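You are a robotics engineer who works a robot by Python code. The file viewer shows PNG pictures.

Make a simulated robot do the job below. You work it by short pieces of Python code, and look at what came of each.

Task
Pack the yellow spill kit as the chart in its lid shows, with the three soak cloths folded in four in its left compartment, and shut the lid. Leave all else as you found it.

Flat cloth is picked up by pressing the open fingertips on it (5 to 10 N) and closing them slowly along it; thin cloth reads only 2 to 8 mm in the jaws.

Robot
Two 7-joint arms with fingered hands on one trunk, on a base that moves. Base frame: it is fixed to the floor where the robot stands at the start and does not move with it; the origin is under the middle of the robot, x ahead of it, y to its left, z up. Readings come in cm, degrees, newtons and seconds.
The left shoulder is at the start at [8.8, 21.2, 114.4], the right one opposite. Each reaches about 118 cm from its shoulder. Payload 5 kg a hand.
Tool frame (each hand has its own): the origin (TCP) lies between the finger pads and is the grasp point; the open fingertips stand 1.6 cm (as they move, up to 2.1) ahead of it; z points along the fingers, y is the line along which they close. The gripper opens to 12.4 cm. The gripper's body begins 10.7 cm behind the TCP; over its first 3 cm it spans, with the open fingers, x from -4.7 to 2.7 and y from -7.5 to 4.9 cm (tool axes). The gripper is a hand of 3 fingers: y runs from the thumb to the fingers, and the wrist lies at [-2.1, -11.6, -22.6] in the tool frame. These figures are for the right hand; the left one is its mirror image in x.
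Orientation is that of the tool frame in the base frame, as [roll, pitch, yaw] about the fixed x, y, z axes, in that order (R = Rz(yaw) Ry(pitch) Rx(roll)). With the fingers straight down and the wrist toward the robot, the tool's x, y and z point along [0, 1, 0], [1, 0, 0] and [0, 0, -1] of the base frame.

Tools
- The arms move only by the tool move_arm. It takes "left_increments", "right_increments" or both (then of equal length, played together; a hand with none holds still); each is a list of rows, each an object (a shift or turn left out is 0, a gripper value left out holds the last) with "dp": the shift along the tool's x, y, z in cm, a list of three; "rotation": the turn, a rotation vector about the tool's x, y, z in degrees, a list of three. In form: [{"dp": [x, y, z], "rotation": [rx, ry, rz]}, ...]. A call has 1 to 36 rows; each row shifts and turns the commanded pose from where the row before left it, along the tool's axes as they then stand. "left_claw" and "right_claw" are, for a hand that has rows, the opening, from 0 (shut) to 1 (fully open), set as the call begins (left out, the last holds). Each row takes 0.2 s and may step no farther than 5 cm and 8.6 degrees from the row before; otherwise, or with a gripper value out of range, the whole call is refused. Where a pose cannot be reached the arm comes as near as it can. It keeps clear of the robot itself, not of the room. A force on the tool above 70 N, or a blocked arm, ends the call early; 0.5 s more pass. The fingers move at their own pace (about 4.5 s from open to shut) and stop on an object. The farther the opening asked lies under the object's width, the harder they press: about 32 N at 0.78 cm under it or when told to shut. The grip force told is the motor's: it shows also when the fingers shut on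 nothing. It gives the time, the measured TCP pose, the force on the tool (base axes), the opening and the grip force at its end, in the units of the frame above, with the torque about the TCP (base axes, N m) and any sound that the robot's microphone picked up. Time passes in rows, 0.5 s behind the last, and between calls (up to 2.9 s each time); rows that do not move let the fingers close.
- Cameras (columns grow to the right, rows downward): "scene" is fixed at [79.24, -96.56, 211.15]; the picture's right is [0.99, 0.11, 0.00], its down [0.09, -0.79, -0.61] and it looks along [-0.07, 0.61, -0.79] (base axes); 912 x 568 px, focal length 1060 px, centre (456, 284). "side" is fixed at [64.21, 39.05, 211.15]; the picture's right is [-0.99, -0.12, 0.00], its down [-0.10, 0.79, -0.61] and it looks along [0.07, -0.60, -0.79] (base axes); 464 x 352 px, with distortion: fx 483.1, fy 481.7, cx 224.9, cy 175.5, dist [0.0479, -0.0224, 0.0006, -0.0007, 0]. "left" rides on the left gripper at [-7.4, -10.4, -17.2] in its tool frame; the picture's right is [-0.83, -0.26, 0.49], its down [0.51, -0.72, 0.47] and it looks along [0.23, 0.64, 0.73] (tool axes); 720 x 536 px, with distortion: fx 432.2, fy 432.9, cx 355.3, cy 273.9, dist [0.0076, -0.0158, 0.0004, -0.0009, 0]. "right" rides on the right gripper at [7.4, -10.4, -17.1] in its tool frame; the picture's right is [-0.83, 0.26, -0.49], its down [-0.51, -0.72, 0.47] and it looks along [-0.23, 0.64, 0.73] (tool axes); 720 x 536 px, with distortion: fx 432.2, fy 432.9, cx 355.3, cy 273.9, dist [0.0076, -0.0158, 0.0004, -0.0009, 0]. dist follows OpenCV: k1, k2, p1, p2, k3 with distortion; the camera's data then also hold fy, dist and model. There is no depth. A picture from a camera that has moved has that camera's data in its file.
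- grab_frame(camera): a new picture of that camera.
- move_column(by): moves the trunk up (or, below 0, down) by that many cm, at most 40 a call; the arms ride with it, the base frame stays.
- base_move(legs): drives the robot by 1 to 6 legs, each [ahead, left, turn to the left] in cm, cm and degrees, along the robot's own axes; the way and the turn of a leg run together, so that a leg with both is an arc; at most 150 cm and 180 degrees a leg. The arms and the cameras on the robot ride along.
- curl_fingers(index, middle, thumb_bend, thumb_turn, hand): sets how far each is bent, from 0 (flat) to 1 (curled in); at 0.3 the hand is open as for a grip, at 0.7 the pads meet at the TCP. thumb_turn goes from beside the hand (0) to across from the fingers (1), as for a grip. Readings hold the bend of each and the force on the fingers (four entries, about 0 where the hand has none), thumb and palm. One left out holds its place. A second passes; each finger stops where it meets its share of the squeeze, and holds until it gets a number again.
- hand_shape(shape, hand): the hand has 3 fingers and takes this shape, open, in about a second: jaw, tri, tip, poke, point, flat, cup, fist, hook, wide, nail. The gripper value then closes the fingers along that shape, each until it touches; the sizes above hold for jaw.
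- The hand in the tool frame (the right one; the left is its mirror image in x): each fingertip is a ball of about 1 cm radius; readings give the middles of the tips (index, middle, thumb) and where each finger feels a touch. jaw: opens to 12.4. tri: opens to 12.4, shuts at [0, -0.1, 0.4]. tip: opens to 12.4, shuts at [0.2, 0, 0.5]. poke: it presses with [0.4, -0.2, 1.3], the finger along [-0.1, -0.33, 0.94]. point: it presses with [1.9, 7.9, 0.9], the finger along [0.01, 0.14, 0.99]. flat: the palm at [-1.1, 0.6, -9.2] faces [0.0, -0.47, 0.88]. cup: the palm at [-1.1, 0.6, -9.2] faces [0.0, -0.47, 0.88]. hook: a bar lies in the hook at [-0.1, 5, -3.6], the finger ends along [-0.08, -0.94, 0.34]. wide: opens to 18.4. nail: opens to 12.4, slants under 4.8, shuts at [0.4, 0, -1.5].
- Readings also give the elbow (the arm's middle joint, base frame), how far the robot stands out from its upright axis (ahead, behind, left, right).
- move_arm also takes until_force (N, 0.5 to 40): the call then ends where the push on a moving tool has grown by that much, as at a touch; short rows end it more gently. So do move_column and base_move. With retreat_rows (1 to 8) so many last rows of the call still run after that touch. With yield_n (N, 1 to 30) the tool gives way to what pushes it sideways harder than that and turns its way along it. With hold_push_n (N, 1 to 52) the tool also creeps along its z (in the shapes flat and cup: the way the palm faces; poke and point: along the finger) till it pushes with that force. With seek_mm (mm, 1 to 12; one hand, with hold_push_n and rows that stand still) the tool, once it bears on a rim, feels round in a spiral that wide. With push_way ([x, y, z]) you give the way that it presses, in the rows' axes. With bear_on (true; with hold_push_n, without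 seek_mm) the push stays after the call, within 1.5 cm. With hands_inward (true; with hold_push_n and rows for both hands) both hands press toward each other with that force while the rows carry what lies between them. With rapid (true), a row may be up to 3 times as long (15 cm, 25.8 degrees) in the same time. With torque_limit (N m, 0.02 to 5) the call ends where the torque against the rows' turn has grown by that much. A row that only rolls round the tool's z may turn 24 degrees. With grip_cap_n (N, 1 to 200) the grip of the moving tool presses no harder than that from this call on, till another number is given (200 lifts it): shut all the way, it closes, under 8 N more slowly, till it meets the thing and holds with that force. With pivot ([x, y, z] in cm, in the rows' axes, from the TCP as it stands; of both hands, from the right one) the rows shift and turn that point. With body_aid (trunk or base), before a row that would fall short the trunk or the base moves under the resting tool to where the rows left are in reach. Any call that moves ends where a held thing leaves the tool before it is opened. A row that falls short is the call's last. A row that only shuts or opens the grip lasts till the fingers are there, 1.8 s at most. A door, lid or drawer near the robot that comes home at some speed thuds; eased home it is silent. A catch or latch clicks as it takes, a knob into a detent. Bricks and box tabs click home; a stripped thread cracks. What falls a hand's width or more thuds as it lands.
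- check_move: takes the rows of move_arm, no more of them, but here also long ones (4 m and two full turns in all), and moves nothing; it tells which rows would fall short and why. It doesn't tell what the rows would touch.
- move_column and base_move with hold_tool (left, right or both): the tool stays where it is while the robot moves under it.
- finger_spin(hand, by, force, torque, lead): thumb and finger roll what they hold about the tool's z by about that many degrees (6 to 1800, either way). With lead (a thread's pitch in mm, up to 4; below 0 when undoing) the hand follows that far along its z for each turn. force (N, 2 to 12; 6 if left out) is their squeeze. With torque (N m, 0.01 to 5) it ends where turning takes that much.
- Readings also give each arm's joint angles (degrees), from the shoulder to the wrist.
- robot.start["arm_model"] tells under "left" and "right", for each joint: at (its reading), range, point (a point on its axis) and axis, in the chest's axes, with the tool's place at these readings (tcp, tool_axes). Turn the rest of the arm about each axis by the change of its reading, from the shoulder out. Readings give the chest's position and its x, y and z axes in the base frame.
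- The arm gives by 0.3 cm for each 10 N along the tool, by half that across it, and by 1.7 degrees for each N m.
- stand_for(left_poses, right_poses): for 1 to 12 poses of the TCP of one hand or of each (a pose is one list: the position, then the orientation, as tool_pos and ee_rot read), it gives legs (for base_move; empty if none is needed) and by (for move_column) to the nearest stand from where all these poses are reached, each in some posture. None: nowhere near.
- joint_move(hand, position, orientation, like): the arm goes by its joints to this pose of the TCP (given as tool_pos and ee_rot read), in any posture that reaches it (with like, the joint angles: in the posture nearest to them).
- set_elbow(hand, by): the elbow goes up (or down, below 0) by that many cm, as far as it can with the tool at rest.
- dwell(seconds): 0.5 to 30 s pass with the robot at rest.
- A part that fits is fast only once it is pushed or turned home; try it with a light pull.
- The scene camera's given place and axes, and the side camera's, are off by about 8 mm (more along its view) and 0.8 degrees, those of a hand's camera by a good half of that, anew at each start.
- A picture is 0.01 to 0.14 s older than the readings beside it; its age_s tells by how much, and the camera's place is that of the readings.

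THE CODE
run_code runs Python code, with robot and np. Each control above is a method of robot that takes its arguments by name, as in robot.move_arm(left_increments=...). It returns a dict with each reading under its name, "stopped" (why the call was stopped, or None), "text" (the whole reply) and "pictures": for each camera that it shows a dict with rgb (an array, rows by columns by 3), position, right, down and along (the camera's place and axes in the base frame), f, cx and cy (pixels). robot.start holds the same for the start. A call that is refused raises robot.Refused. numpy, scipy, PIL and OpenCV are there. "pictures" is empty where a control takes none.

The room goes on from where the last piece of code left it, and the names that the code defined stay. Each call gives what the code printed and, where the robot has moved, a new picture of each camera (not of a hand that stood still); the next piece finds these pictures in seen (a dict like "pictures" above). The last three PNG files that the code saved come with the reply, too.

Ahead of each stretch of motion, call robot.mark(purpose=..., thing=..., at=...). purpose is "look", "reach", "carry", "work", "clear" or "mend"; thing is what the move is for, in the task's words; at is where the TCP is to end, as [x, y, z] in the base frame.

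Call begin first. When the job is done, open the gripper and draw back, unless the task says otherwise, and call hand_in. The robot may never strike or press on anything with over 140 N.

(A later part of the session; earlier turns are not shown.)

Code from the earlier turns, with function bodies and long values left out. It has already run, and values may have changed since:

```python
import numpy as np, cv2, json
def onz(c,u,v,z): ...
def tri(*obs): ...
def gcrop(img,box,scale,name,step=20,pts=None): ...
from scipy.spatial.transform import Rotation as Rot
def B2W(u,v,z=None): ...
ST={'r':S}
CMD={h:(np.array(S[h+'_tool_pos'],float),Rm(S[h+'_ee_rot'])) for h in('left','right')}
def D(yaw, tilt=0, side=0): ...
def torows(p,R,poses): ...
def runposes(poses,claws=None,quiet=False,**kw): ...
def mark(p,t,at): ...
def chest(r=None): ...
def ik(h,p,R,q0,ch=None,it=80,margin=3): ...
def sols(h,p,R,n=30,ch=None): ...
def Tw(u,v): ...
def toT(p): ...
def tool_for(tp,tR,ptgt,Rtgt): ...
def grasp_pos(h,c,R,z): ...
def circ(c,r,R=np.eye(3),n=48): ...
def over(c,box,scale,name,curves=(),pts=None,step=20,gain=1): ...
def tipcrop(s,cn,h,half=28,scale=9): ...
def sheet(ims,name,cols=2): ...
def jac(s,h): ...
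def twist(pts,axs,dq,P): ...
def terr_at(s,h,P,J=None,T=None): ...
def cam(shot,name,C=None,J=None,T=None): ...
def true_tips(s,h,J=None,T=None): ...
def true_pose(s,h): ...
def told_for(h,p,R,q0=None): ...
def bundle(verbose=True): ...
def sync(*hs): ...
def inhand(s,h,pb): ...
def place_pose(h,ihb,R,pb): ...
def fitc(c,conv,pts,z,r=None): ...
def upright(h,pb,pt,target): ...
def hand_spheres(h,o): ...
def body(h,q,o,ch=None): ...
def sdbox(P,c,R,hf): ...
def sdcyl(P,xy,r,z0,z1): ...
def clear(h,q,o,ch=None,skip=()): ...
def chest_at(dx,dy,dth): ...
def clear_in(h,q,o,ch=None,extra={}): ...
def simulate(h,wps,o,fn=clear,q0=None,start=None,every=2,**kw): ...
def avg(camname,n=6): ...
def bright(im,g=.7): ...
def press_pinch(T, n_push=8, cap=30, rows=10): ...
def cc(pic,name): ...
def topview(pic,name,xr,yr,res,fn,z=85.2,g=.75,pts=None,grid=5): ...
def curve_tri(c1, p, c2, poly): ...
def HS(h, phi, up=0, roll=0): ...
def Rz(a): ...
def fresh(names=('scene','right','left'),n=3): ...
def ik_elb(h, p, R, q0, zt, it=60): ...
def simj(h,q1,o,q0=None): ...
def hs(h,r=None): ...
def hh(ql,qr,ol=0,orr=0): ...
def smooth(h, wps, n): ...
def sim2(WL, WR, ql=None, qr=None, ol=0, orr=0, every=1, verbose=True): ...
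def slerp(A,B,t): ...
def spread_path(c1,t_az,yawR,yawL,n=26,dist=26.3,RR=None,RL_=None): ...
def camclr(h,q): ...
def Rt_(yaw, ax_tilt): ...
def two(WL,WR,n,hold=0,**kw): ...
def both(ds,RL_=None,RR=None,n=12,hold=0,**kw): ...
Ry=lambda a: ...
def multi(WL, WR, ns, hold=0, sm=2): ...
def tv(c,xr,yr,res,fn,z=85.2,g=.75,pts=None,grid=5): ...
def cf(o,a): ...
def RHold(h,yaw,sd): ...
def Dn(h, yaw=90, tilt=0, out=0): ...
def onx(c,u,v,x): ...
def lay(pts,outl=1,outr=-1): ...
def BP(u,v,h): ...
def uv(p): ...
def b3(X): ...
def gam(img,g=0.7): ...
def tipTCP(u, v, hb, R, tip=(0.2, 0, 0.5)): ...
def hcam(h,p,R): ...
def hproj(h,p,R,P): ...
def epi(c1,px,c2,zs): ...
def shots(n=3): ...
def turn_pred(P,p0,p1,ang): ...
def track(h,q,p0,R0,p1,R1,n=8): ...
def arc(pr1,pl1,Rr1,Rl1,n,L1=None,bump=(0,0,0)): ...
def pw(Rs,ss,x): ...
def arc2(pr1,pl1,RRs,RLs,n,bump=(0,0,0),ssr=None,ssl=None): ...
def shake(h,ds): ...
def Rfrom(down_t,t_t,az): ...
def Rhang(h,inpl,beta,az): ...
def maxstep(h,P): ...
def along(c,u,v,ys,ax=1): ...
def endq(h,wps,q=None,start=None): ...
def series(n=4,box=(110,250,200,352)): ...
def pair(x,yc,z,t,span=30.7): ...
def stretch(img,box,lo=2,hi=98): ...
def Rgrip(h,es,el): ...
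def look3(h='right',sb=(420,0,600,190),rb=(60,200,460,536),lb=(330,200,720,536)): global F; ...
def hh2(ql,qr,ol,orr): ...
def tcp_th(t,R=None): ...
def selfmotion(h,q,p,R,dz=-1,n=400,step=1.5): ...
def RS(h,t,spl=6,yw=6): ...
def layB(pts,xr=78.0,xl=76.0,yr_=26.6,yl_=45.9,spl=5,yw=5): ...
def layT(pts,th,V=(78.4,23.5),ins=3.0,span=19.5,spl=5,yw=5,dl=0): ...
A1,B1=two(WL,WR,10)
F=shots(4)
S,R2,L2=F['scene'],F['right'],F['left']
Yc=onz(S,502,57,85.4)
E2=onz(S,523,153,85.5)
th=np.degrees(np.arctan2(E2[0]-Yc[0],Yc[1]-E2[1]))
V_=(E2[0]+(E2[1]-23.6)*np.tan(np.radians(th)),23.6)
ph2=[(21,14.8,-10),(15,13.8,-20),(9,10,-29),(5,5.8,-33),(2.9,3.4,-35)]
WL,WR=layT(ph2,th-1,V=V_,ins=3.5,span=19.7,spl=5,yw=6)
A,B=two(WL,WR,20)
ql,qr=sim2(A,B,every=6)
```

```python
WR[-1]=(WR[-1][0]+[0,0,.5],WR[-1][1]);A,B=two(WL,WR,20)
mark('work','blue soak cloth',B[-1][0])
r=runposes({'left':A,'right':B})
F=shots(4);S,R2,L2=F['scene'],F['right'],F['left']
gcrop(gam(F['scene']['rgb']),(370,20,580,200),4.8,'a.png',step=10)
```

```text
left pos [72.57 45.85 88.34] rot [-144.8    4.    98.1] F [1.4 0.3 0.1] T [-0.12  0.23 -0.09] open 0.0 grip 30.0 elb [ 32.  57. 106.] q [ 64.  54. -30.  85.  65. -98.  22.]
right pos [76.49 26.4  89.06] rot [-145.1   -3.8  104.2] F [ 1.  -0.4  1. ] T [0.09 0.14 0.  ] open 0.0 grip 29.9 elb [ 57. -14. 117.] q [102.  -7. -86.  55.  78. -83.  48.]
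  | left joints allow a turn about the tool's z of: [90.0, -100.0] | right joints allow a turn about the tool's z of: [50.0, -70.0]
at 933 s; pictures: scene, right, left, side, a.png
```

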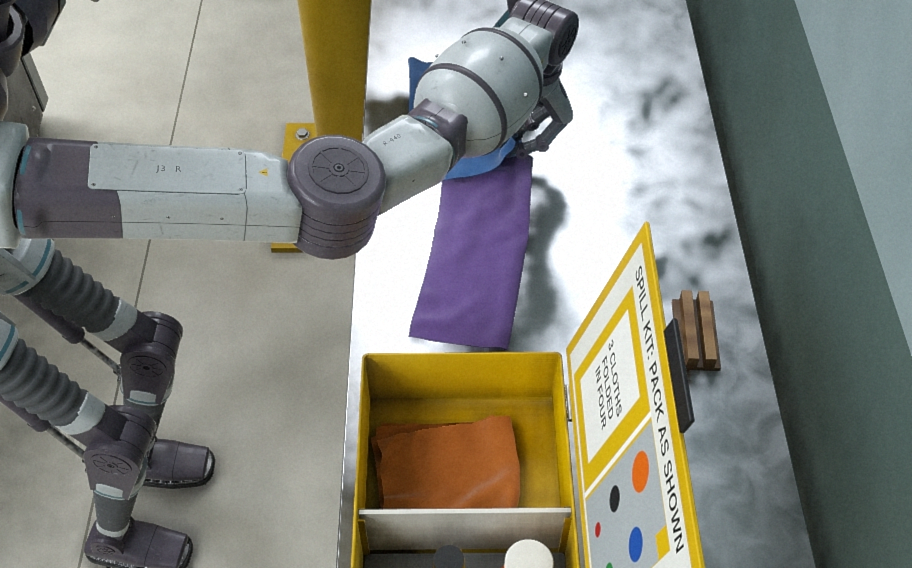

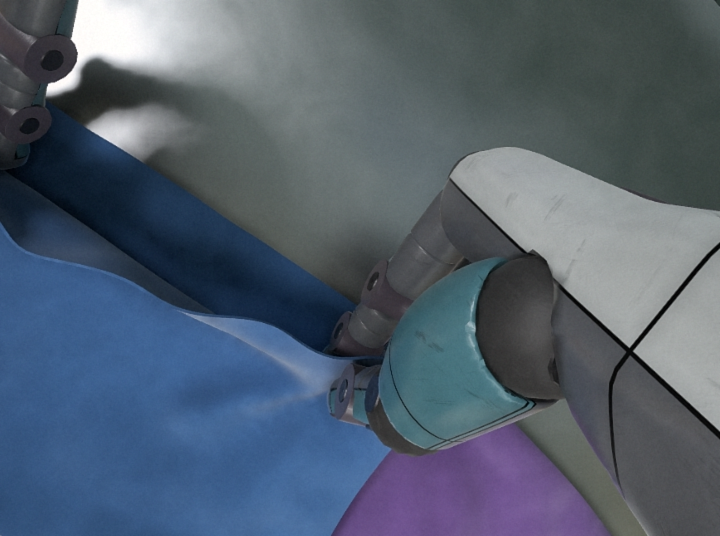

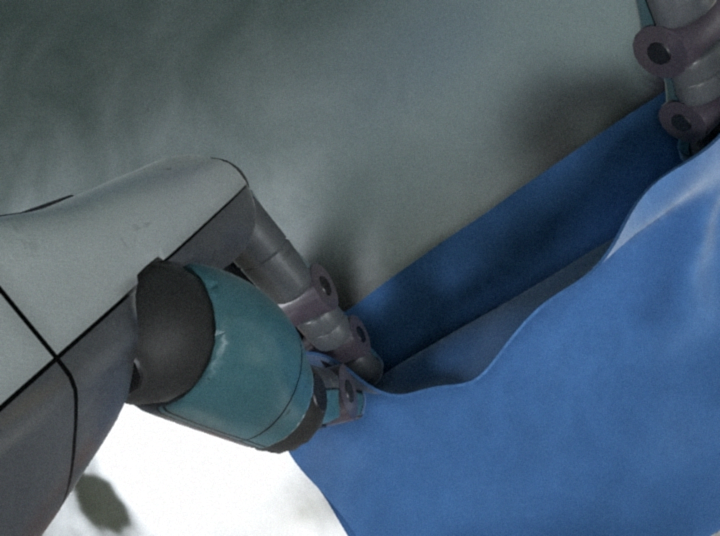

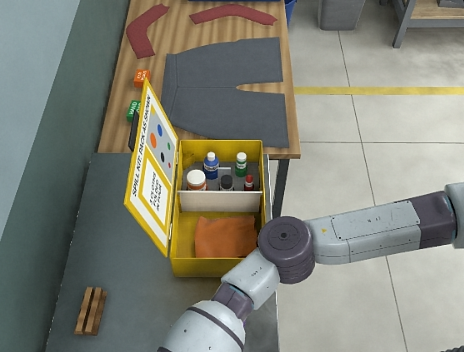

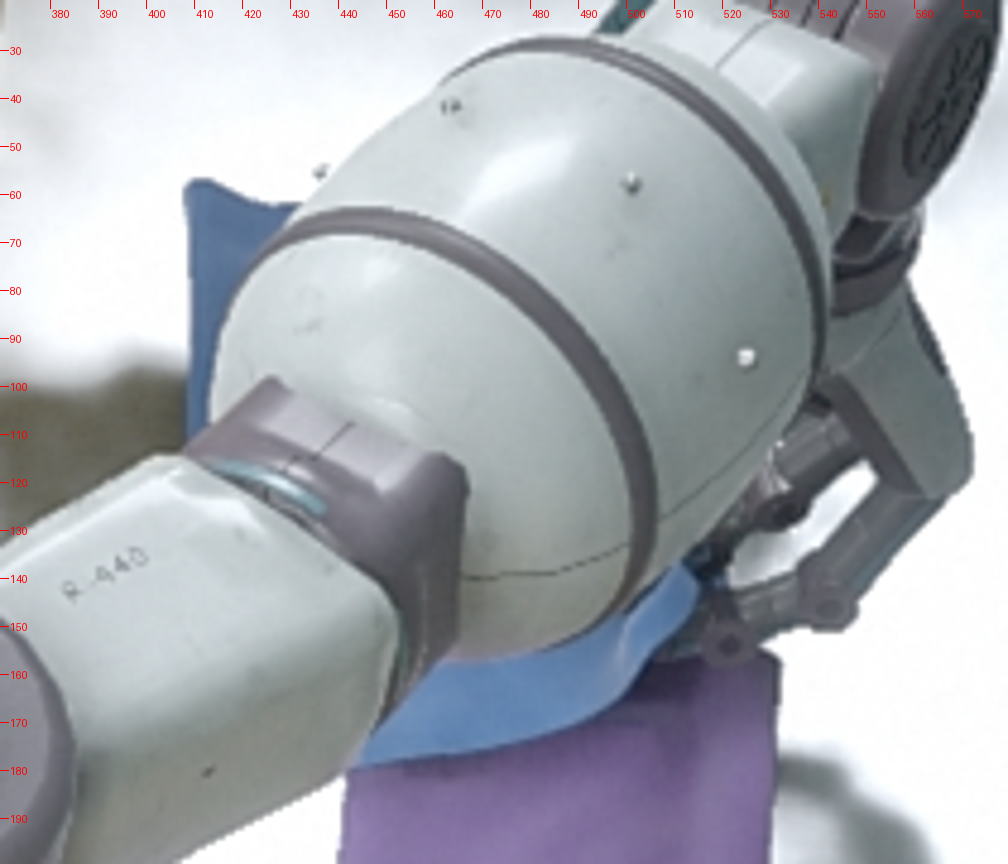

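```python
gcrop(stretch(R2['rgb'],(20,200,300,400),1,99),(0,100,420,430),2.5,'b.png')
WL,WR=layT([(3.0,3.8,-46)],th-1,V=V_,ins=3.0,span=20.7,spl=14,yw=6)
WR=[(WR[0][0]+[0,0,.5],WR[0][1])]
A,B=two(WL,WR,6);ql,qr=sim2(A,B,every=6)
print(robot.check_move(left_increments=torows(*CMD['left'],A),right_increments=torows(*CMD['right'],B))['text'].split('\n')[0],camclr('left',ql),camclr('right',qr))
```

```text
0 L [73. 46. 88.] [ 64.  54. -30.  84.  65. -99.  22.] [ 32.  57. 106.] R [76. 26. 89.] [102.  -7. -86.  54.  79. -83.  48.] [ 57. -14. 117.] hh 3.6
5 L [72. 46. 89.] [  68.   51.  -30.   74.   70. -106.   22.] [ 35.  55. 106.] R [76. 26. 89.] [100.  -9. -82.  45.  86. -87.  45.] [ 56. -12. 116.] hh 9.0
{'Ltable': (1.4, 0), 'Rtable': (1.9, 0), 'hh': (3.6, 0), 'ikL': (-0.0, 0), 'ikR': (-0.0, 0)}
every row is in reach 5.9 8.4
at 933 s; pictures: scene, side, b.png
```

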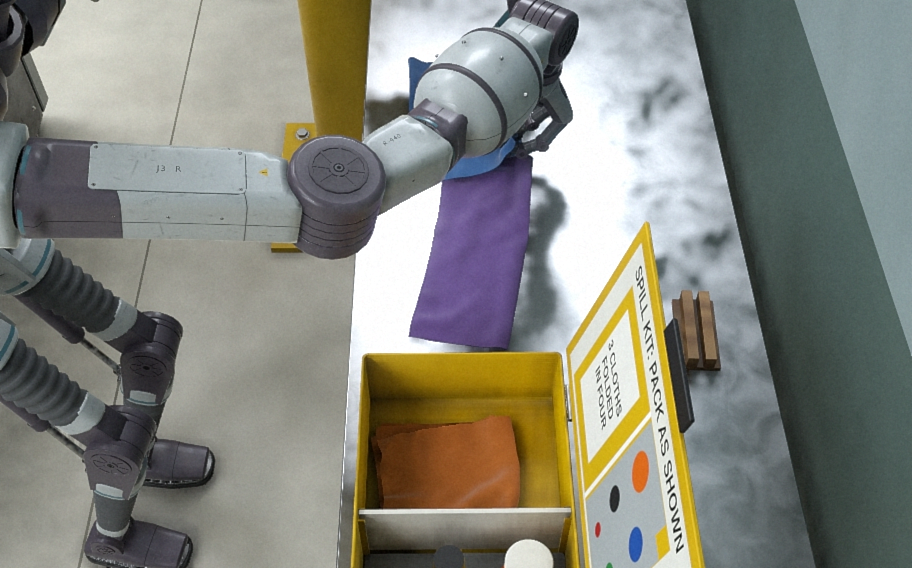

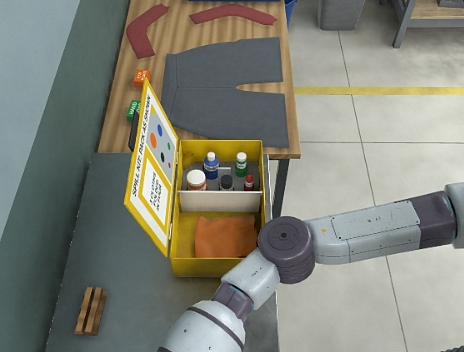

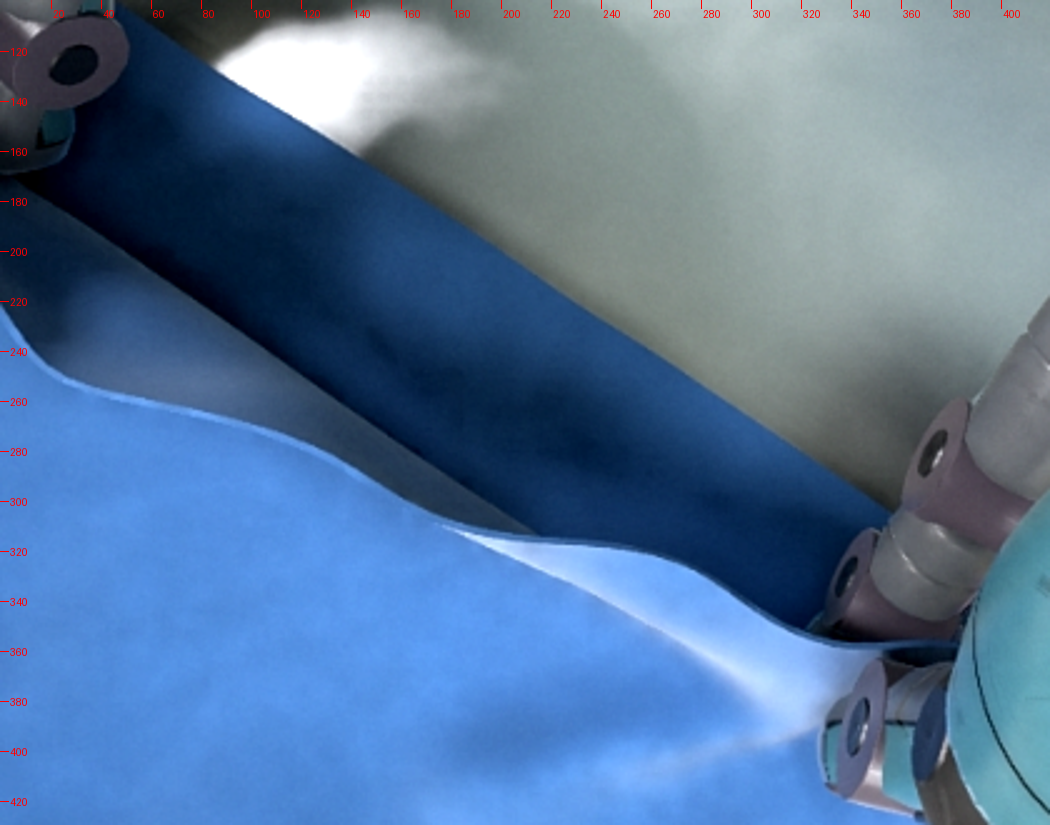

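```python
WL,WR=layT([(3.0,3.8,-47)],th-1,V=V_,ins=3.1,span=20.4,spl=14,yw=6)
WR=[(WR[0][0]+[0,0,.5],WR[0][1])]
A,B=two(WL,WR,6)
mark('work','blue soak cloth',B[-1][0])
r=runposes({'left':A,'right':B})
F=shots(4);S,R2,L2=F['scene'],F['right'],F['left']
```

```text
left pos [72.37 46.09 88.78] rot [-132.2    9.4  105.5] F [ 1.6 -0.5  0.3] T [-0.16  0.21 -0.08] open 0.0 grip 30.2 elb [ 35.  55. 106.] q [  69.   51.  -31.   73.   71. -106.   22.]
right pos [76.5  26.05 89.46] rot [-132.2   -9.6   96.6] F [0.4 1.2 1.2] T [-0.01  0.02  0.  ] open 0.0 grip 29.6 elb [ 56. -12. 116.] q [100. -10. -81.  43.  86. -88.  44.]
  | left joints allow a turn about the tool's z of: [80.0, -110.0] | right joints allow a turn about the tool's z of: [30.0, -60.0]
at 935 s; pictures: scene, right, left, side
```

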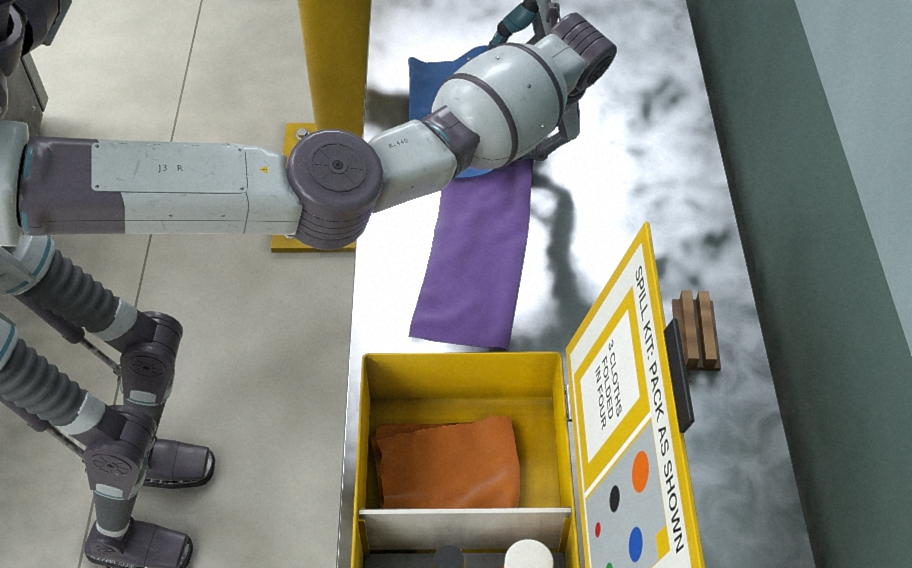

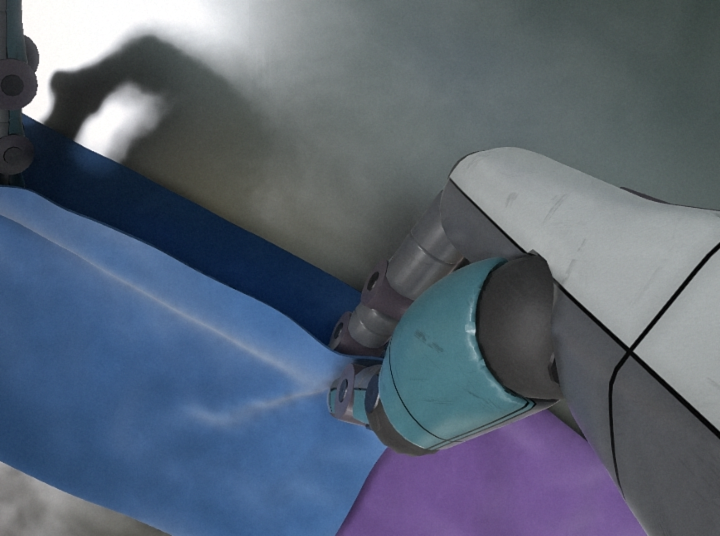

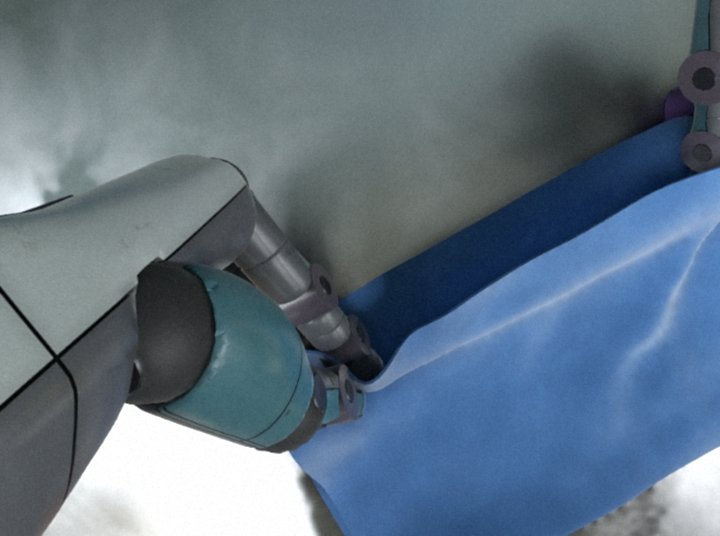

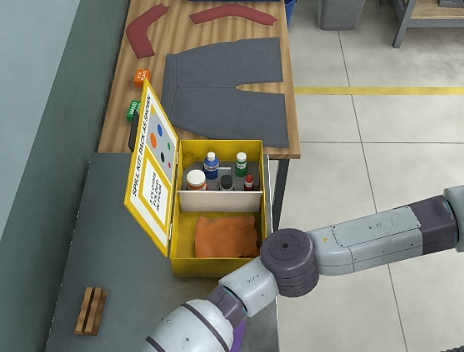

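```python
WL,WR=layT([(3.0,4.2,-47),(-2.0,4.8,-42),(-3.5,13,-22)],th-1,V=V_,ins=3.1,span=20.4,spl=14,yw=6)
WR=[(p+[0,0,.5],R) for p,R in WR]
A,B=multi(WL,WR,[4,7,6],sm=1)
ql,qr=sim2(A,B,ol=2,orr=2,every=6)
print(robot.check_move(left_increments=torows(*CMD['left'],A),right_increments=torows(*CMD['right'],B))['text'].split('\n')[0])
mark('clear','blue soak cloth',B[-1][0])
r=runposes({'left':A,'right':B},{'left':2.2/12.4,'right':2.2/12.4})
F=shots(4);S,R2,L2=F['scene'],F['right'],F['left']
```

```text
0 L [72. 46. 89.] [  69.   51.  -31.   73.   71. -106.   22.] [ 36.  55. 107.] R [76. 26. 89.] [100. -10. -81.  43.  86. -88.  44.] [ 56. -11. 116.] hh 8.6
6 L [74. 46. 89.] [  71.   50.  -32.   71.   70. -105.   21.] [ 37.  55. 107.] R [78. 26. 90.] [101. -12. -81.  39.  86. -87.  41.] [ 56. -10. 117.] hh 8.8
12 L [78. 47. 92.] [  73.   50.  -30.   71.   68. -100.   19.] [ 37.  55. 108.] R [82. 27. 92.] [103. -11. -81.  41.  83. -82.  41.] [ 57. -11. 118.] hh 9.4
17 L [79. 47. 98.] [ 69.  55. -24.  83.  69. -92.  22.] [ 33.  58. 109.] R [83. 27. 98.] [106.  -2. -82.  60.  76. -74.  52.] [ 58. -18. 121.] hh 10.5
{'Ltable': (0.9, 0), 'Rtable': (1.4, 0), 'ikL': (-0.0, 0), 'ikR': (-0.0, 0)}
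every row is in reach
left pos [78.82 47.34 97.96] rot [-157.2   12.8  100.6] F [1. 1. 0.] T [-0.17  0.19 -0.11] open 2.24 grip 0.1 elb [ 33.  58. 109.] q [ 69.  56. -25.  83.  69. -92.  22.]
right pos [82.93 27.3  98.63] rot [-157.5  -12.9  101.8] F [ 0.5 -0.2  0.3] T [0.   0.11 0.03] open 2.41 grip 0.0 elb [ 58. -18. 122.] q [109.  -2. -86.  60.  80. -72.  52.]
  | left joints allow a turn about the tool's z of: [90.0, -130.0] | right joints allow a turn about the tool's z of: [60.0, -80.0]
at 940 s; pictures: scene, right, left, side
```

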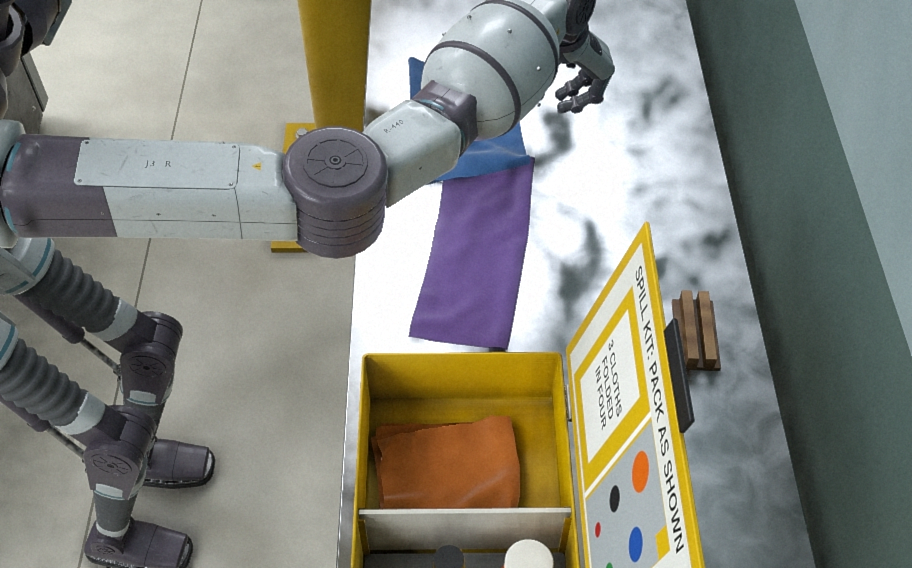

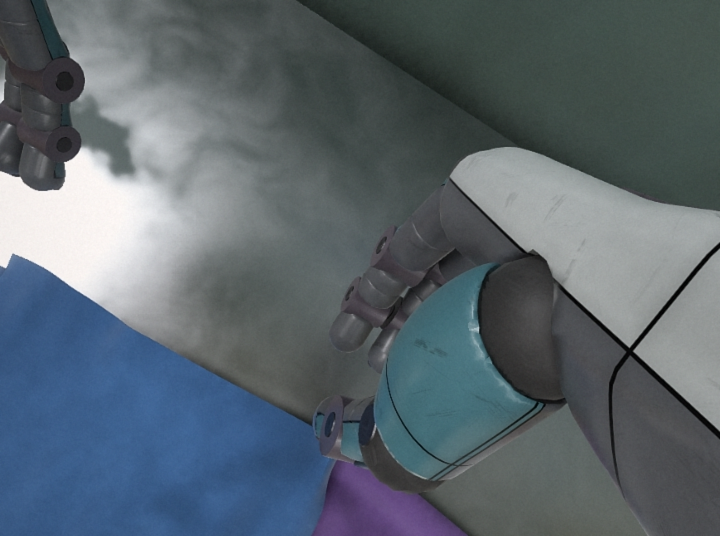

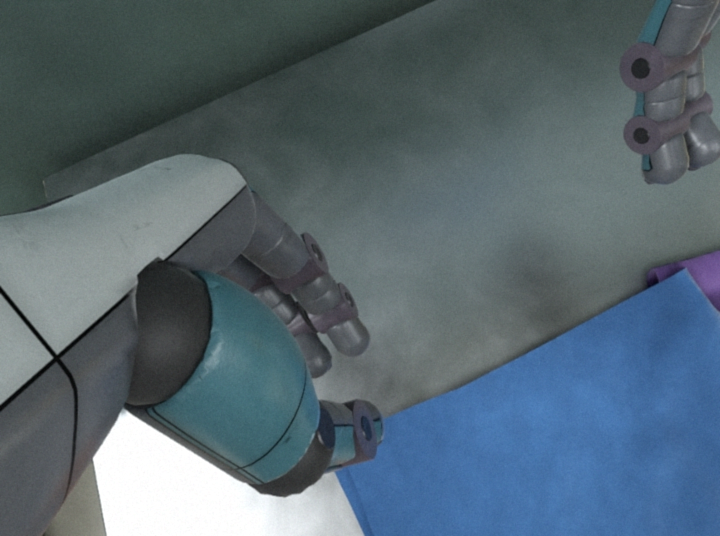

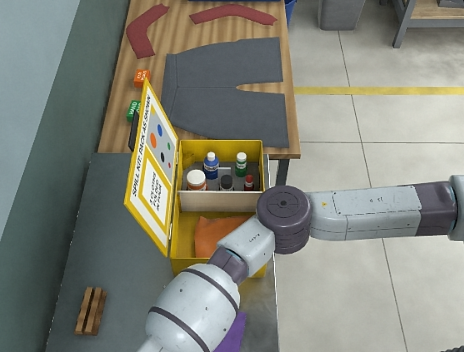

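```python
print('X',onz(R2,13,254,86.0).round(1),'Y',onz(R2,3,268,85.4).round(1))
print('W',tri((L2,686,268),(S,527,157)),onz(L2,686,268,87.2).round(1))
for p in [(110,312),(200,365),(310,425)]: print('far',onz(R2,*p,86).round(1))
for p in [(390,415),(480,378),(560,338),(645,290)]: print('farL',onz(L2,*p,86).round(1))
for p in [(338,473),(363,534)]: print('leftL',onz(L2,*p,85.5).round(1))
for p in [(409,58),(410,98),(430,182),(470,177),(500,170),(534,160)]: print('S',p,onz(S,*p,86.2).round(1))
gcrop(gam(S['rgb']),(400,40,580,220),5.5,'a.png',step=10)
gcrop(L2['rgb'],(560,220,720,380),6,'b.png',step=10)
```

```text
X [75.5 51.1 86. ] Y [74.3 51.2 85.4]
W (array([79.97, 24.36, 87.78]), [0.17, 0.17]) [80.2 24.  87.2]
far [76.8 43.1 86. ]
far [77.9 35.6 86. ]
far [79.6 26.8 86. ]
farL [76.4 46.5 86. ]
farL [77.1 39.6 86. ]
farL [78.2 33.3 86. ]
farL [79.7 26.5 86. ]
leftL [73.6 51.3 85.5]
leftL [69.5 50.6 85.5]
S (409, 58) [57.6 48.3 86.2]
S (410, 98) [59.1 38.  86.2]
S (430, 182) [64.6 18.8 86.2]
S (470, 177) [70.9 20.5 86.2]
S (500, 170) [75.6 22.5 86.2]
S (534, 160) [81.  25.3 86.2]
at 940 s; pictures: a.png, b.png
```

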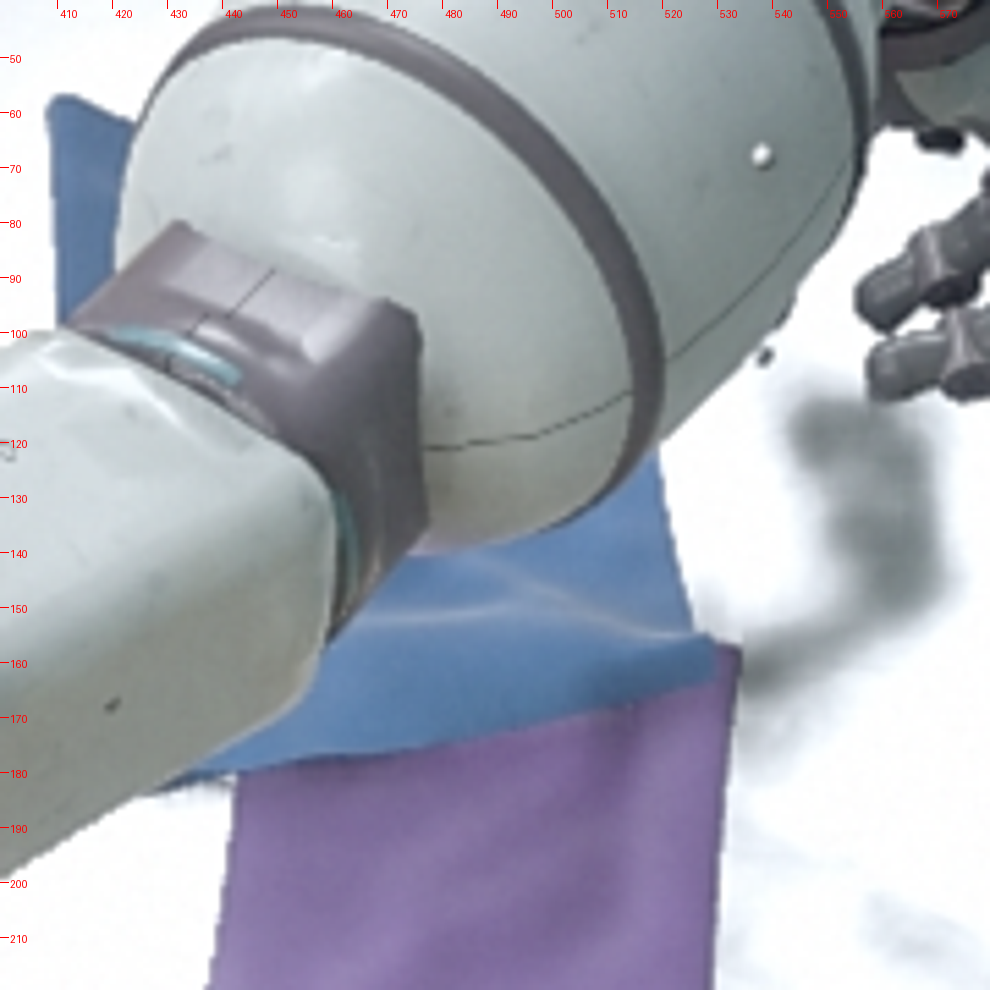

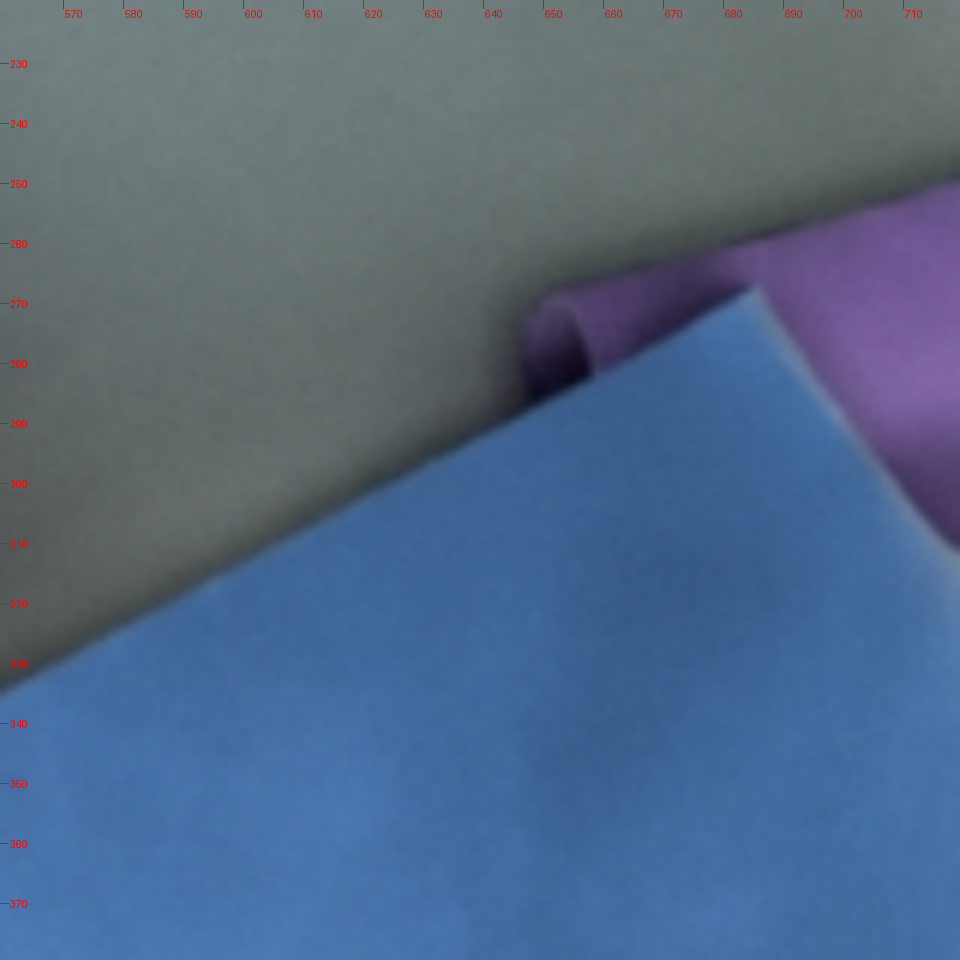

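```python
def duo(c,th,far='right',sep=9.5,t=0,spl=0):
    # c: middle between both TCPs; pinch line at azimuth th; t>0: fingertips lean toward +y
    e=np.array([np.cos(np.radians(th)),np.sin(np.radians(th)),0]);c=np.array(c,float);out={}
    for h in('left','right'):
        s=1 if h==far else -1
        R=D(180+th,t) if h=='right' else D(th,-t)
        R=Rot.from_rotvec(np.cross([0,0,1.],e)*s*spl,degrees=True).as_matrix()@R
        out[h]=(c+e*s*sep/2,R)
    return out
keys=[((70.5,35.6,95),12.7,0,7),((70.5,35.6,86.9),12.7,0,7),((72,24,98.3),10,0,0),((72.6,13.6,89.6),6,8,0),((72.6,7.7,87.3),0,5,12.4),((72.6,5,111),3,0,0),(B2W(1,19,111),6.1,0,0),(B2W(1,16,99.5),6.1,8,0),(B2W(1,8.5,91.5),6.1,15,4)]
for far in('right','left'):
    print(far);q={h:np.array(ST['r'][h+'_joint angles']) for h in('left','right')};st=dict(CMD)
    for c,th_,t,o in keys:
        T=duo(c,th_,far,t=t);s=''
        for h in q:
            q[h],e,m,p_=endq(h,[T[h]],q=q[h],start=st[h]);st[h]=T[h];cl=clear(h,q[h],o,skip=('table','red'))
            s+=' %s %s e%.1f cam%.1f elb%s %s'%(h[0],q[h].round(0),e,m,p_[3].round(0),{k:v for k,v in cl.items() if v<4 and k!='box'})
        print(np.round(c,0),'hh',hh(q['left'],q['right'],o,o),s)
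```

```text
right
[70. 36. 95.] hh 3.2  l [ 50.  60. -17. 106.  96. -84. -51.] e0.0 cam-0.2 elb[ 25.  60. 106.] {} r [100. -10. -78.  55.  95. -66. -45.] e0.0 cam2.6 elb[ 56. -12. 116.] {}
[70. 36. 87.] hh 3.2  l [ 45.  58. -19. 103.  92. -79. -57.] e0.0 cam-0.1 elb[ 23.  59. 103.] {} r [ 95. -11. -80.  51.  94. -62. -50.] e0.0 cam2.6 elb[ 55. -11. 112.] {}
[72. 24. 98.] hh 3.2  l [ 60.  51. -25. 110.  90. -88. -40.] e0.0 cam0.2 elb[ 32.  55. 103.] {} r [101.   5. -76.  71.  96. -68. -40.] e0.0 cam2.7 elb[ 58. -24. 116.] {}
[73. 14. 90.] hh 3.2  l [ 63.  41. -38. 109.  75. -88. -37.] e0.0 cam0.6 elb[37. 49. 99.] {} r [ 90.  19. -73.  79.  97. -60. -47.] e0.0 cam2.7 elb[ 54. -35. 109.] {}
[73.  8. 87.] hh 3.2  l [ 63.  36. -40. 106.  75. -87. -41.] e0.0 cam0.7 elb[38. 45. 97.] {} r [ 89.  25. -75.  85.  93. -58. -41.] e0.0 cam3.2 elb[ 52. -41. 109.] {}
[ 73.   5. 111.] hh 3.2  l [ 80.  32. -33. 110.  87. -98. -24.] e0.0 cam0.7 elb[ 47.  43. 106.] {} r [106.  26. -70.  88. 102. -75. -33.] e0.0 cam2.4 elb[ 55. -41. 122.] {}
[ 74. -22. 111.] hh 3.2  l [ 88.   7. -48.  96.  70. -91. -11.] e0.0 cam1.8 elb[ 55.  22. 108.] {} r [103.  46. -64.  86. 112. -86. -56.] e0.0 cam-1.2 elb[ 46. -55. 121.] {}
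[ 75. -25. 100.] hh 3.2  l [ 85.   4. -56.  90.  64. -89. -13.] e0.0 cam3.4 elb[ 54.  19. 105.] {} r [ 92.  49. -63.  82. 115. -80. -68.] e0.0 cam-1.1 elb[ 43. -57. 115.] {}
[ 75. -32.  92.] hh 3.2  l [ 86.  -6. -63.  75.  59. -86. -16.] e0.0 cam3.4 elb[ 53.  11. 106.] {} r [ 85.  50. -60.  71. 122. -82. -84.] e0.0 cam-0.9 elb[ 41. -58. 112.] {'lid': 3.5}
left
[70. 36. 95.] hh 3.2  l [ 63.  52. -23.  89.  92. -90. -58.] e0.0 cam-1.7 elb[ 33.  56. 105.] {} r [100.  -1. -82.  77.  91. -61. -29.] e0.0 cam3.9 elb[ 57. -19. 115.] {}
[70. 36. 87.] hh 3.2  l [ 58.  50. -24.  86.  89. -85. -63.] e0.0 cam-1.6 elb[ 31.  55. 102.] {} r [ 94.  -2. -85.  74.  89. -57. -33.] e0.0 cam4.0 elb[ 56. -18. 111.] {}
[72. 24. 98.] hh 3.2  l [ 69.  44. -28.  94.  87. -91. -48.] e0.0 cam-1.2 elb[ 38.  51. 104.] {} r [101.  12. -80.  90.  93. -63. -27.] e0.0 cam3.9 elb[ 57. -30. 116.] {}
[73. 14. 90.] hh 3.2  l [ 71.  35. -39.  93.  75. -89. -45.] e0.0 cam-0.8 elb[ 42.  45. 101.] {} r [ 90.  26. -79.  97.  93. -54. -35.] e0.0 cam4.0 elb[ 52. -41. 109.] {}
[73.  8. 87.] hh 3.2  l [ 70.  30. -41.  90.  76. -88. -49.] e0.0 cam-0.4 elb[44. 41. 99.] {} r [ 90.  32. -80. 101.  88. -52. -29.] e0.0 cam4.5 elb[ 50. -45. 110.] {}
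[ 73.   5. 111.] hh 3.2  l [ 85.  27. -35.  94.  85. -98. -34.] e0.0 cam-0.4 elb[ 50.  39. 108.] {} r [107.  32. -73. 104. 101. -70. -23.] e0.0 cam3.6 elb[ 53. -46. 123.] {}
[ 74. -22. 111.] hh 3.2  l [ 92.   5. -46.  80.  72. -89. -23.] e0.0 cam0.4 elb[ 56.  20. 111.] {} r [102.  56. -66. 103. 115. -81. -50.] e0.0 cam0.1 elb[ 40. -61. 122.] {}
[ 75. -25. 100.] hh 3.2  l [ 89.   1. -54.  74.  66. -87. -25.] e0.0 cam2.4 elb[ 55.  17. 108.] {} r [ 90.  60. -66.  99. 119. -73. -65.] e0.0 cam0.2 elb[ 36. -63. 117.] {}
[ 75. -32.  92.] hh 3.2  l [ 90. -10. -60.  56.  61. -82. -29.] e0.0 cam2.5 elb[ 54.   8. 110.] {} r [ 82.  62. -65.  89. 127. -73. -83.] e0.0 cam0.5 elb[ 33. -64. 115.] {}
at 940 s; pictures: none, as the robot has not moved
```

```python
def duo(c,th,far='right',sep=9.5,tl=0,tr=0,lean=0,lean_r=None):
    # c: middle between both TCPs; pinch line at azimuth th; tl,tr>0: fingertips lean toward +y; lean>0: wrists lean away from the robot
    e=np.array([np.cos(np.radians(th)),np.sin(np.radians(th)),0]);c=np.array(c,float);out={}
    for h in('left','right'):
        s=1 if h==far else -1
        R=D(180+th,tr) if h=='right' else D(th,-tl)
        ln=lean if (h=='left' or lean_r is None) else lean_r
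        R=Rot.from_rotvec(np.cross([0,0,1.],e)*ln,degrees=True).as_matrix()@R
        out[h]=(c+e*s*sep/2,R)
    return out
for c,th_,t in[((70.5,35.6,86.9),12.7,0),((72.6,13.6,89.6),6,8),(B2W(1,19,111),6.1,0),(B2W(1,8.5,91.5),6.1,15)]:
  print(np.round(c,0))
  for h,q0 in(('left',[60,45,-30,105,85,-85,-45]),('right',[95,20,-73,75,100,-65,-50])):
    for lean in(-10,0,10):
        T=duo(c,th_,'right',tl=t,tr=t,lean=lean);q,e,p_=ik(h,*T[h],np.array(q0,float),it=200)
        o=selfmotion(h,q,*T[h],dz=1,n=61,step=2)
        print('  ',h,lean,'z%.0f:%.1f'%(p_[3][2],camclr(h,q)),['z%.0f:%.1f'%(el[2],camclr(h,qq)) for qq,el,e in o[9::10]])
```

```text
[70. 36. 87.]
   left -10 z105:1.8 ['z111:2.7', 'z115:3.3', 'z118:3.7', 'z120:4.0', 'z122:4.3', 'z124:4.6']
   left 0 z104:0.4 ['z109:1.6', 'z114:2.2', 'z117:2.6', 'z120:3.0', 'z122:3.3', 'z125:3.6']
   left 10 z103:-0.9 ['z108:0.2', 'z113:1.1', 'z116:1.7', 'z119:2.0', 'z122:2.4', 'z125:2.7']
   right -10 z112:3.8 ['z117:4.5', 'z121:5.0', 'z125:5.4', 'z129:5.6', 'z131:5.8', 'z132:5.8']
   right 0 z112:2.8 ['z116:3.3', 'z120:3.7', 'z123:4.0', 'z126:4.2', 'z128:4.2', 'z129:4.3']
   right 10 z114:1.6 ['z116:1.9', 'z119:2.1', 'z121:2.3', 'z123:2.4', 'z123:2.4', 'z123:2.4']
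[73. 14. 90.]
   left -10 z99:1.7 ['z105:2.7', 'z110:3.5', 'z116:4.2', 'z121:4.8', 'z126:5.4', 'z131:6.0']
   left 0 z99:1.1 ['z105:2.1', 'z111:2.8', 'z116:3.5', 'z121:4.0', 'z126:4.6', 'z131:5.1']
   left 10 z100:0.5 ['z105:1.6', 'z111:2.2', 'z116:2.7', 'z121:3.2', 'z126:3.7', 'z131:4.1']
   right -10 z109:3.9 ['z115:4.7', 'z121:5.3', 'z126:5.8', 'z130:6.1', 'z133:6.4', 'z135:6.5']
   right 0 z109:3.1 ['z115:3.8', 'z120:4.3', 'z125:4.7', 'z129:5.0', 'z132:5.2', 'z133:5.3']
   right 10 z110:2.3 ['z114:2.8', 'z119:3.3', 'z124:3.6', 'z128:3.9', 'z129:3.9', 'z129:3.9']
[ 74. -22. 111.]
   left -10 z107:3.4 ['z114:4.4', 'z121:5.2', 'z128:5.9', 'z135:6.4', 'z142:6.8', 'z149:7.0']
   left 0 z108:3.4 ['z114:4.2', 'z120:4.9', 'z127:5.4', 'z134:5.8', 'z140:6.1', 'z146:6.2']
   left 10 z108:3.4 ['z114:4.0', 'z120:4.6', 'z126:5.0', 'z133:5.2', 'z138:5.4', 'z144:5.4']
   right -10 z121:0.1 ['z126:1.1', 'z131:1.7', 'z136:2.2', 'z140:2.7', 'z145:3.2', 'z149:3.6']
   right 0 z122:-1.2 ['z127:-0.3', 'z131:0.4', 'z136:1.1', 'z141:1.7', 'z145:2.1', 'z147:2.3']
   right 10 z122:-2.2 ['z127:-1.6', 'z132:-1.0', 'z136:-0.5', 'z141:0.1', 'z145:0.6', 'z145:0.6']
[ 75. -32.  92.]
   left -10 z103:3.5 ['z108:4.4', 'z115:5.3', 'z121:6.0', 'z128:6.6', 'z134:7.0', 'z140:7.2']
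   left 0 z104:3.1 ['z109:4.0', 'z115:4.7', 'z121:5.3', 'z127:5.7', 'z132:6.0', 'z137:6.1']
   left 10 z105:2.7 ['z110:3.4', 'z115:4.0', 'z120:4.5', 'z125:4.8', 'z130:4.9', 'z134:5.0']
   right -10 z112:0.9 ['z116:1.7', 'z119:2.3', 'z123:2.8', 'z127:3.3', 'z129:3.6', 'z129:3.6']
   right 0 z112:-0.8 ['z116:0.1', 'z120:1.0', 'z124:1.7', 'z127:2.2', 'z128:2.3', 'z128:2.3']
   right 10 z112:-2.5 ['z116:-1.6', 'z120:-0.8', 'z123:0.0', 'z127:0.7', 'z127:0.7', 'z127:0.7']
at 940 s; pictures: none, as the robot has not moved
```

```python
thB=12.7;eB=np.array([np.cos(np.radians(thB)),np.sin(np.radians(thB)),0]);nB=np.array([-eB[1],eB[0],0])
cB=np.array([77.8,37.3,0])-eB*(2.9+4.75)
T0=duo(cB+[0,0,92.5],thB,lean=-6)
Tm={'left':(np.array([69,43.,98]),slerp(CMD['left'][1],T0['left'][1],.7)),'right':(np.array([78.5,31,98.]),slerp(CMD['right'][1],T0['right'][1],.7))}
A,B=two([Tm['left'],T0['left']],[Tm['right'],T0['right']],22)
print(cB,maxstep('left',A),maxstep('right',B))
for dz in(0,1):
    ql=np.array(ST['r']['left_joint angles']);qr=np.array(ST['r']['right_joint angles'])
    if dz:
        ql=[q for q,el,e in selfmotion('left',ql,*CMD['left'],dz=1,n=80) if el[2]<124][-1];qr=[q for q,el,e in selfmotion('right',qr,*CMD['right'],dz=1,n=40) if el[2]<128][-1]
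    ql,qr=sim2(A,B,ql=ql,qr=qr,ol=6.5,orr=6.5,every=7);print(camclr('left',ql),camclr('right',qr))
print(robot.check_move(left_increments=torows(*CMD['left'],A),right_increments=torows(*CMD['right'],B))['text'].split('\n')[0])
```

```text
[70.34 35.62  0.  ] (np.float64(1.76), np.float64(6.77)) (np.float64(1.41), np.float64(6.99))
0 L [79. 47. 98.] [ 69.  56. -25.  84.  69. -91.  21.] [ 33.  58. 109.] R [83. 27. 98.] [109.  -2. -86.  61.  80. -72.  51.] [ 59. -18. 122.] hh 10.6
7 L [75. 46. 98.] [ 61.  60. -21.  91.  78. -85.   1.] [ 29.  60. 109.] R [81. 29. 98.] [107.  -1. -85.  64.  81. -65.  29.] [ 58. -19. 121.] hh 9.2
14 L [68. 41. 96.] [ 48.  64. -15. 103.  92. -78. -39.] [ 23.  62. 109.] R [78. 33. 96.] [103.  -3. -81.  65.  88. -60. -20.] [ 58. -17. 118.] hh 2.8
21 L [66. 35. 92.] [ 44.  62. -16. 109.  93. -77. -55.] [ 22.  61. 106.] R [75. 37. 92.] [ 99.  -7. -81.  61.  91. -59. -43.] [ 57. -14. 115.] hh 3.2
{'Ltable': (5.9, 21), 'Rtable': (5.9, 21), 'hh': (2.5, 13), 'ikL': (-0.0, 0), 'ikR': (-0.0, 0)}
0.8 3.3
0 L [79. 47. 98.] [104.  69. -82.  84.  92. -69.  25.] [ 32.  62. 124.] R [83. 27. 98.] [116.  -2. -99.  61.  92. -64.  52.] [ 59. -18. 128.] hh 10.6
7 L [75. 46. 98.] [102.  74. -81.  91.  97. -63.   2.] [ 28.  64. 124.] R [81. 29. 98.] [114.  -1. -96.  64.  92. -58.  29.] [ 59. -19. 126.] hh 9.2
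14 L [68. 41. 96.] [ 97.  80. -79. 103. 109. -57. -43.] [ 23.  66. 124.] R [78. 33. 96.] [108.  -2. -90.  65.  96. -54. -20.] [ 58. -18. 122.] hh 2.8
21 L [66. 35. 92.] [ 93.  78. -80. 109. 110. -53. -60.] [ 24.  65. 123.] R [75. 37. 92.] [103.  -7. -88.  61.  99. -55. -44.] [ 57. -14. 118.] hh 3.2
{'Ltable': (5.9, 21), 'Rtable': (5.9, 21), 'hh': (2.5, 13), 'ikL': (-0.0, 0), 'ikR': (-0.0, 0)}
3.3 3.7
every row is in reach
at 940 s; pictures: scene, side
```

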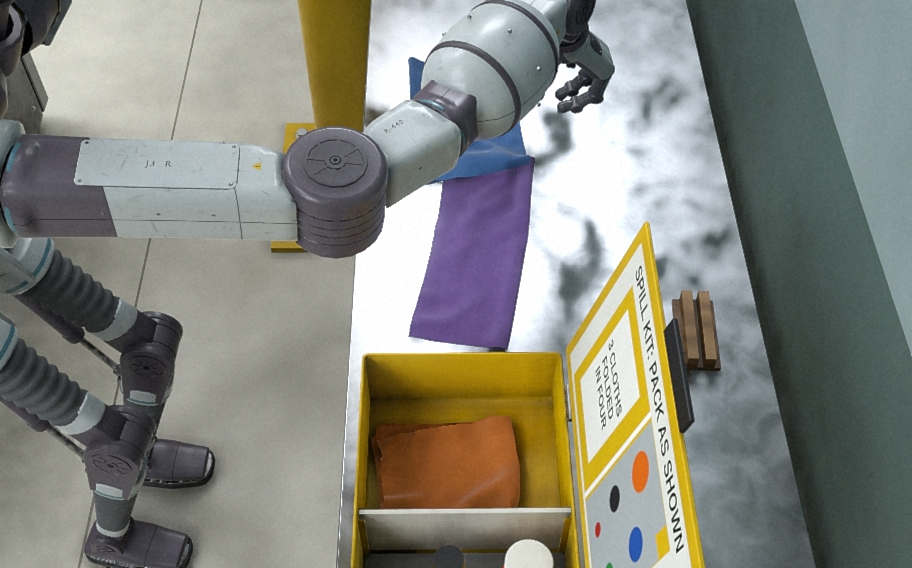

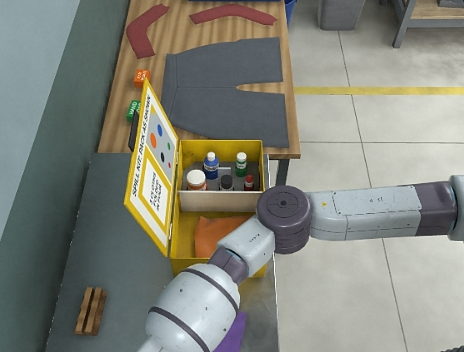

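```python
keys=[(cB+[0,0,92.5],12.7,0,7),(cB+[0,0,86.9],12.7,0,7),((72,24,98.3),10,0,0),((72.6,13.6,89.6),6,8,0),((72.6,7.7,87.3),0,5,12.4),((72.6,5,108),3,0,0),(B2W(1,19,108),6.1,0,0),(B2W(1,16,99.5),6.1,8,0),(B2W(1,8.5,91.5),6.1,15,4)]
o=selfmotion('right',ST['r']['right_joint angles'],*CMD['right'],dz=1,n=80)
for zt in(122.5,128,133):
    q=[q for q,el,e in o if el[2]<zt][-1];st=CMD['right'];s=[]
    for c,th_,t,op in keys:
        T=duo(c,th_,tl=t,tr=t,lean=-6);q,e,m,p_=endq('right',[T['right']],q=q,start=st);st=T['right'];s.append('%.0f:%.1f/%.1f'%(p_[3][2],m,e))
    print(zt,s,q.round(0))
```

```text
Traceback (most recent call last):
  File "code422", line 5, in <module>
    q=[q for q,el,e in o if el[2]<zt][-1];st=CMD['right'];s=[]
      ~~~~~~~~~~~~~~~~~~~~~~~~~~~~~~~^^^^
IndexError: list index out of range
at 940 s; pictures: none, as the robot has not moved
```

```python
q0=np.array(ST['r']['right_joint angles']);print([round(el[2],1) for q,el,e in o[::8]])
for zt in(0,128,133):
    q=([q0]+[q for q,el,e in o if el[2]<zt])[-1];st=CMD['right'];s=[]
    for c,th_,t,op in keys:
        T=duo(c,th_,tl=t,tr=t,lean=-6);q,e,m,p_=endq('right',[T['right']],q=q,start=st);st=T['right'];s.append('%.0f:%.1f/%.1f'%(p_[3][2],m,e))
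    print(zt,s,q.round(0))
```

```text
[np.float64(122.8), np.float64(125.8), np.float64(128.7), np.float64(131.6), np.float64(134.2), np.float64(136.5), np.float64(138.6), np.float64(140.3), np.float64(141.7), np.float64(142.7)]
0 ['115:3.3/0.0', '112:3.4/0.0', '117:3.3/0.0', '110:3.3/0.0', '110:3.8/0.0', '121:3.0/0.0', '121:0.0/0.0', '116:0.1/0.0', '113:0.5/0.0'] [ 85.  53. -63.  75. 124. -76. -89.]
128 ['118:3.7/0.0', '115:3.8/0.0', '121:3.7/0.0', '114:3.8/0.0', '114:4.4/0.0', '126:3.4/0.0', '125:0.7/0.0', '120:0.8/0.0', '116:1.2/0.0'] [ 91.  54. -74.  75. 130. -72. -91.]
133 ['121:4.1/0.0', '118:4.1/0.0', '125:4.1/0.0', '118:4.2/0.0', '119:4.8/0.0', '131:3.8/0.0', '128:1.3/0.0', '123:1.5/0.0', '118:1.7/0.0'] [ 97.  55. -84.  75. 136. -69. -94.]
at 940 s; pictures: none, as the robot has not moved
```

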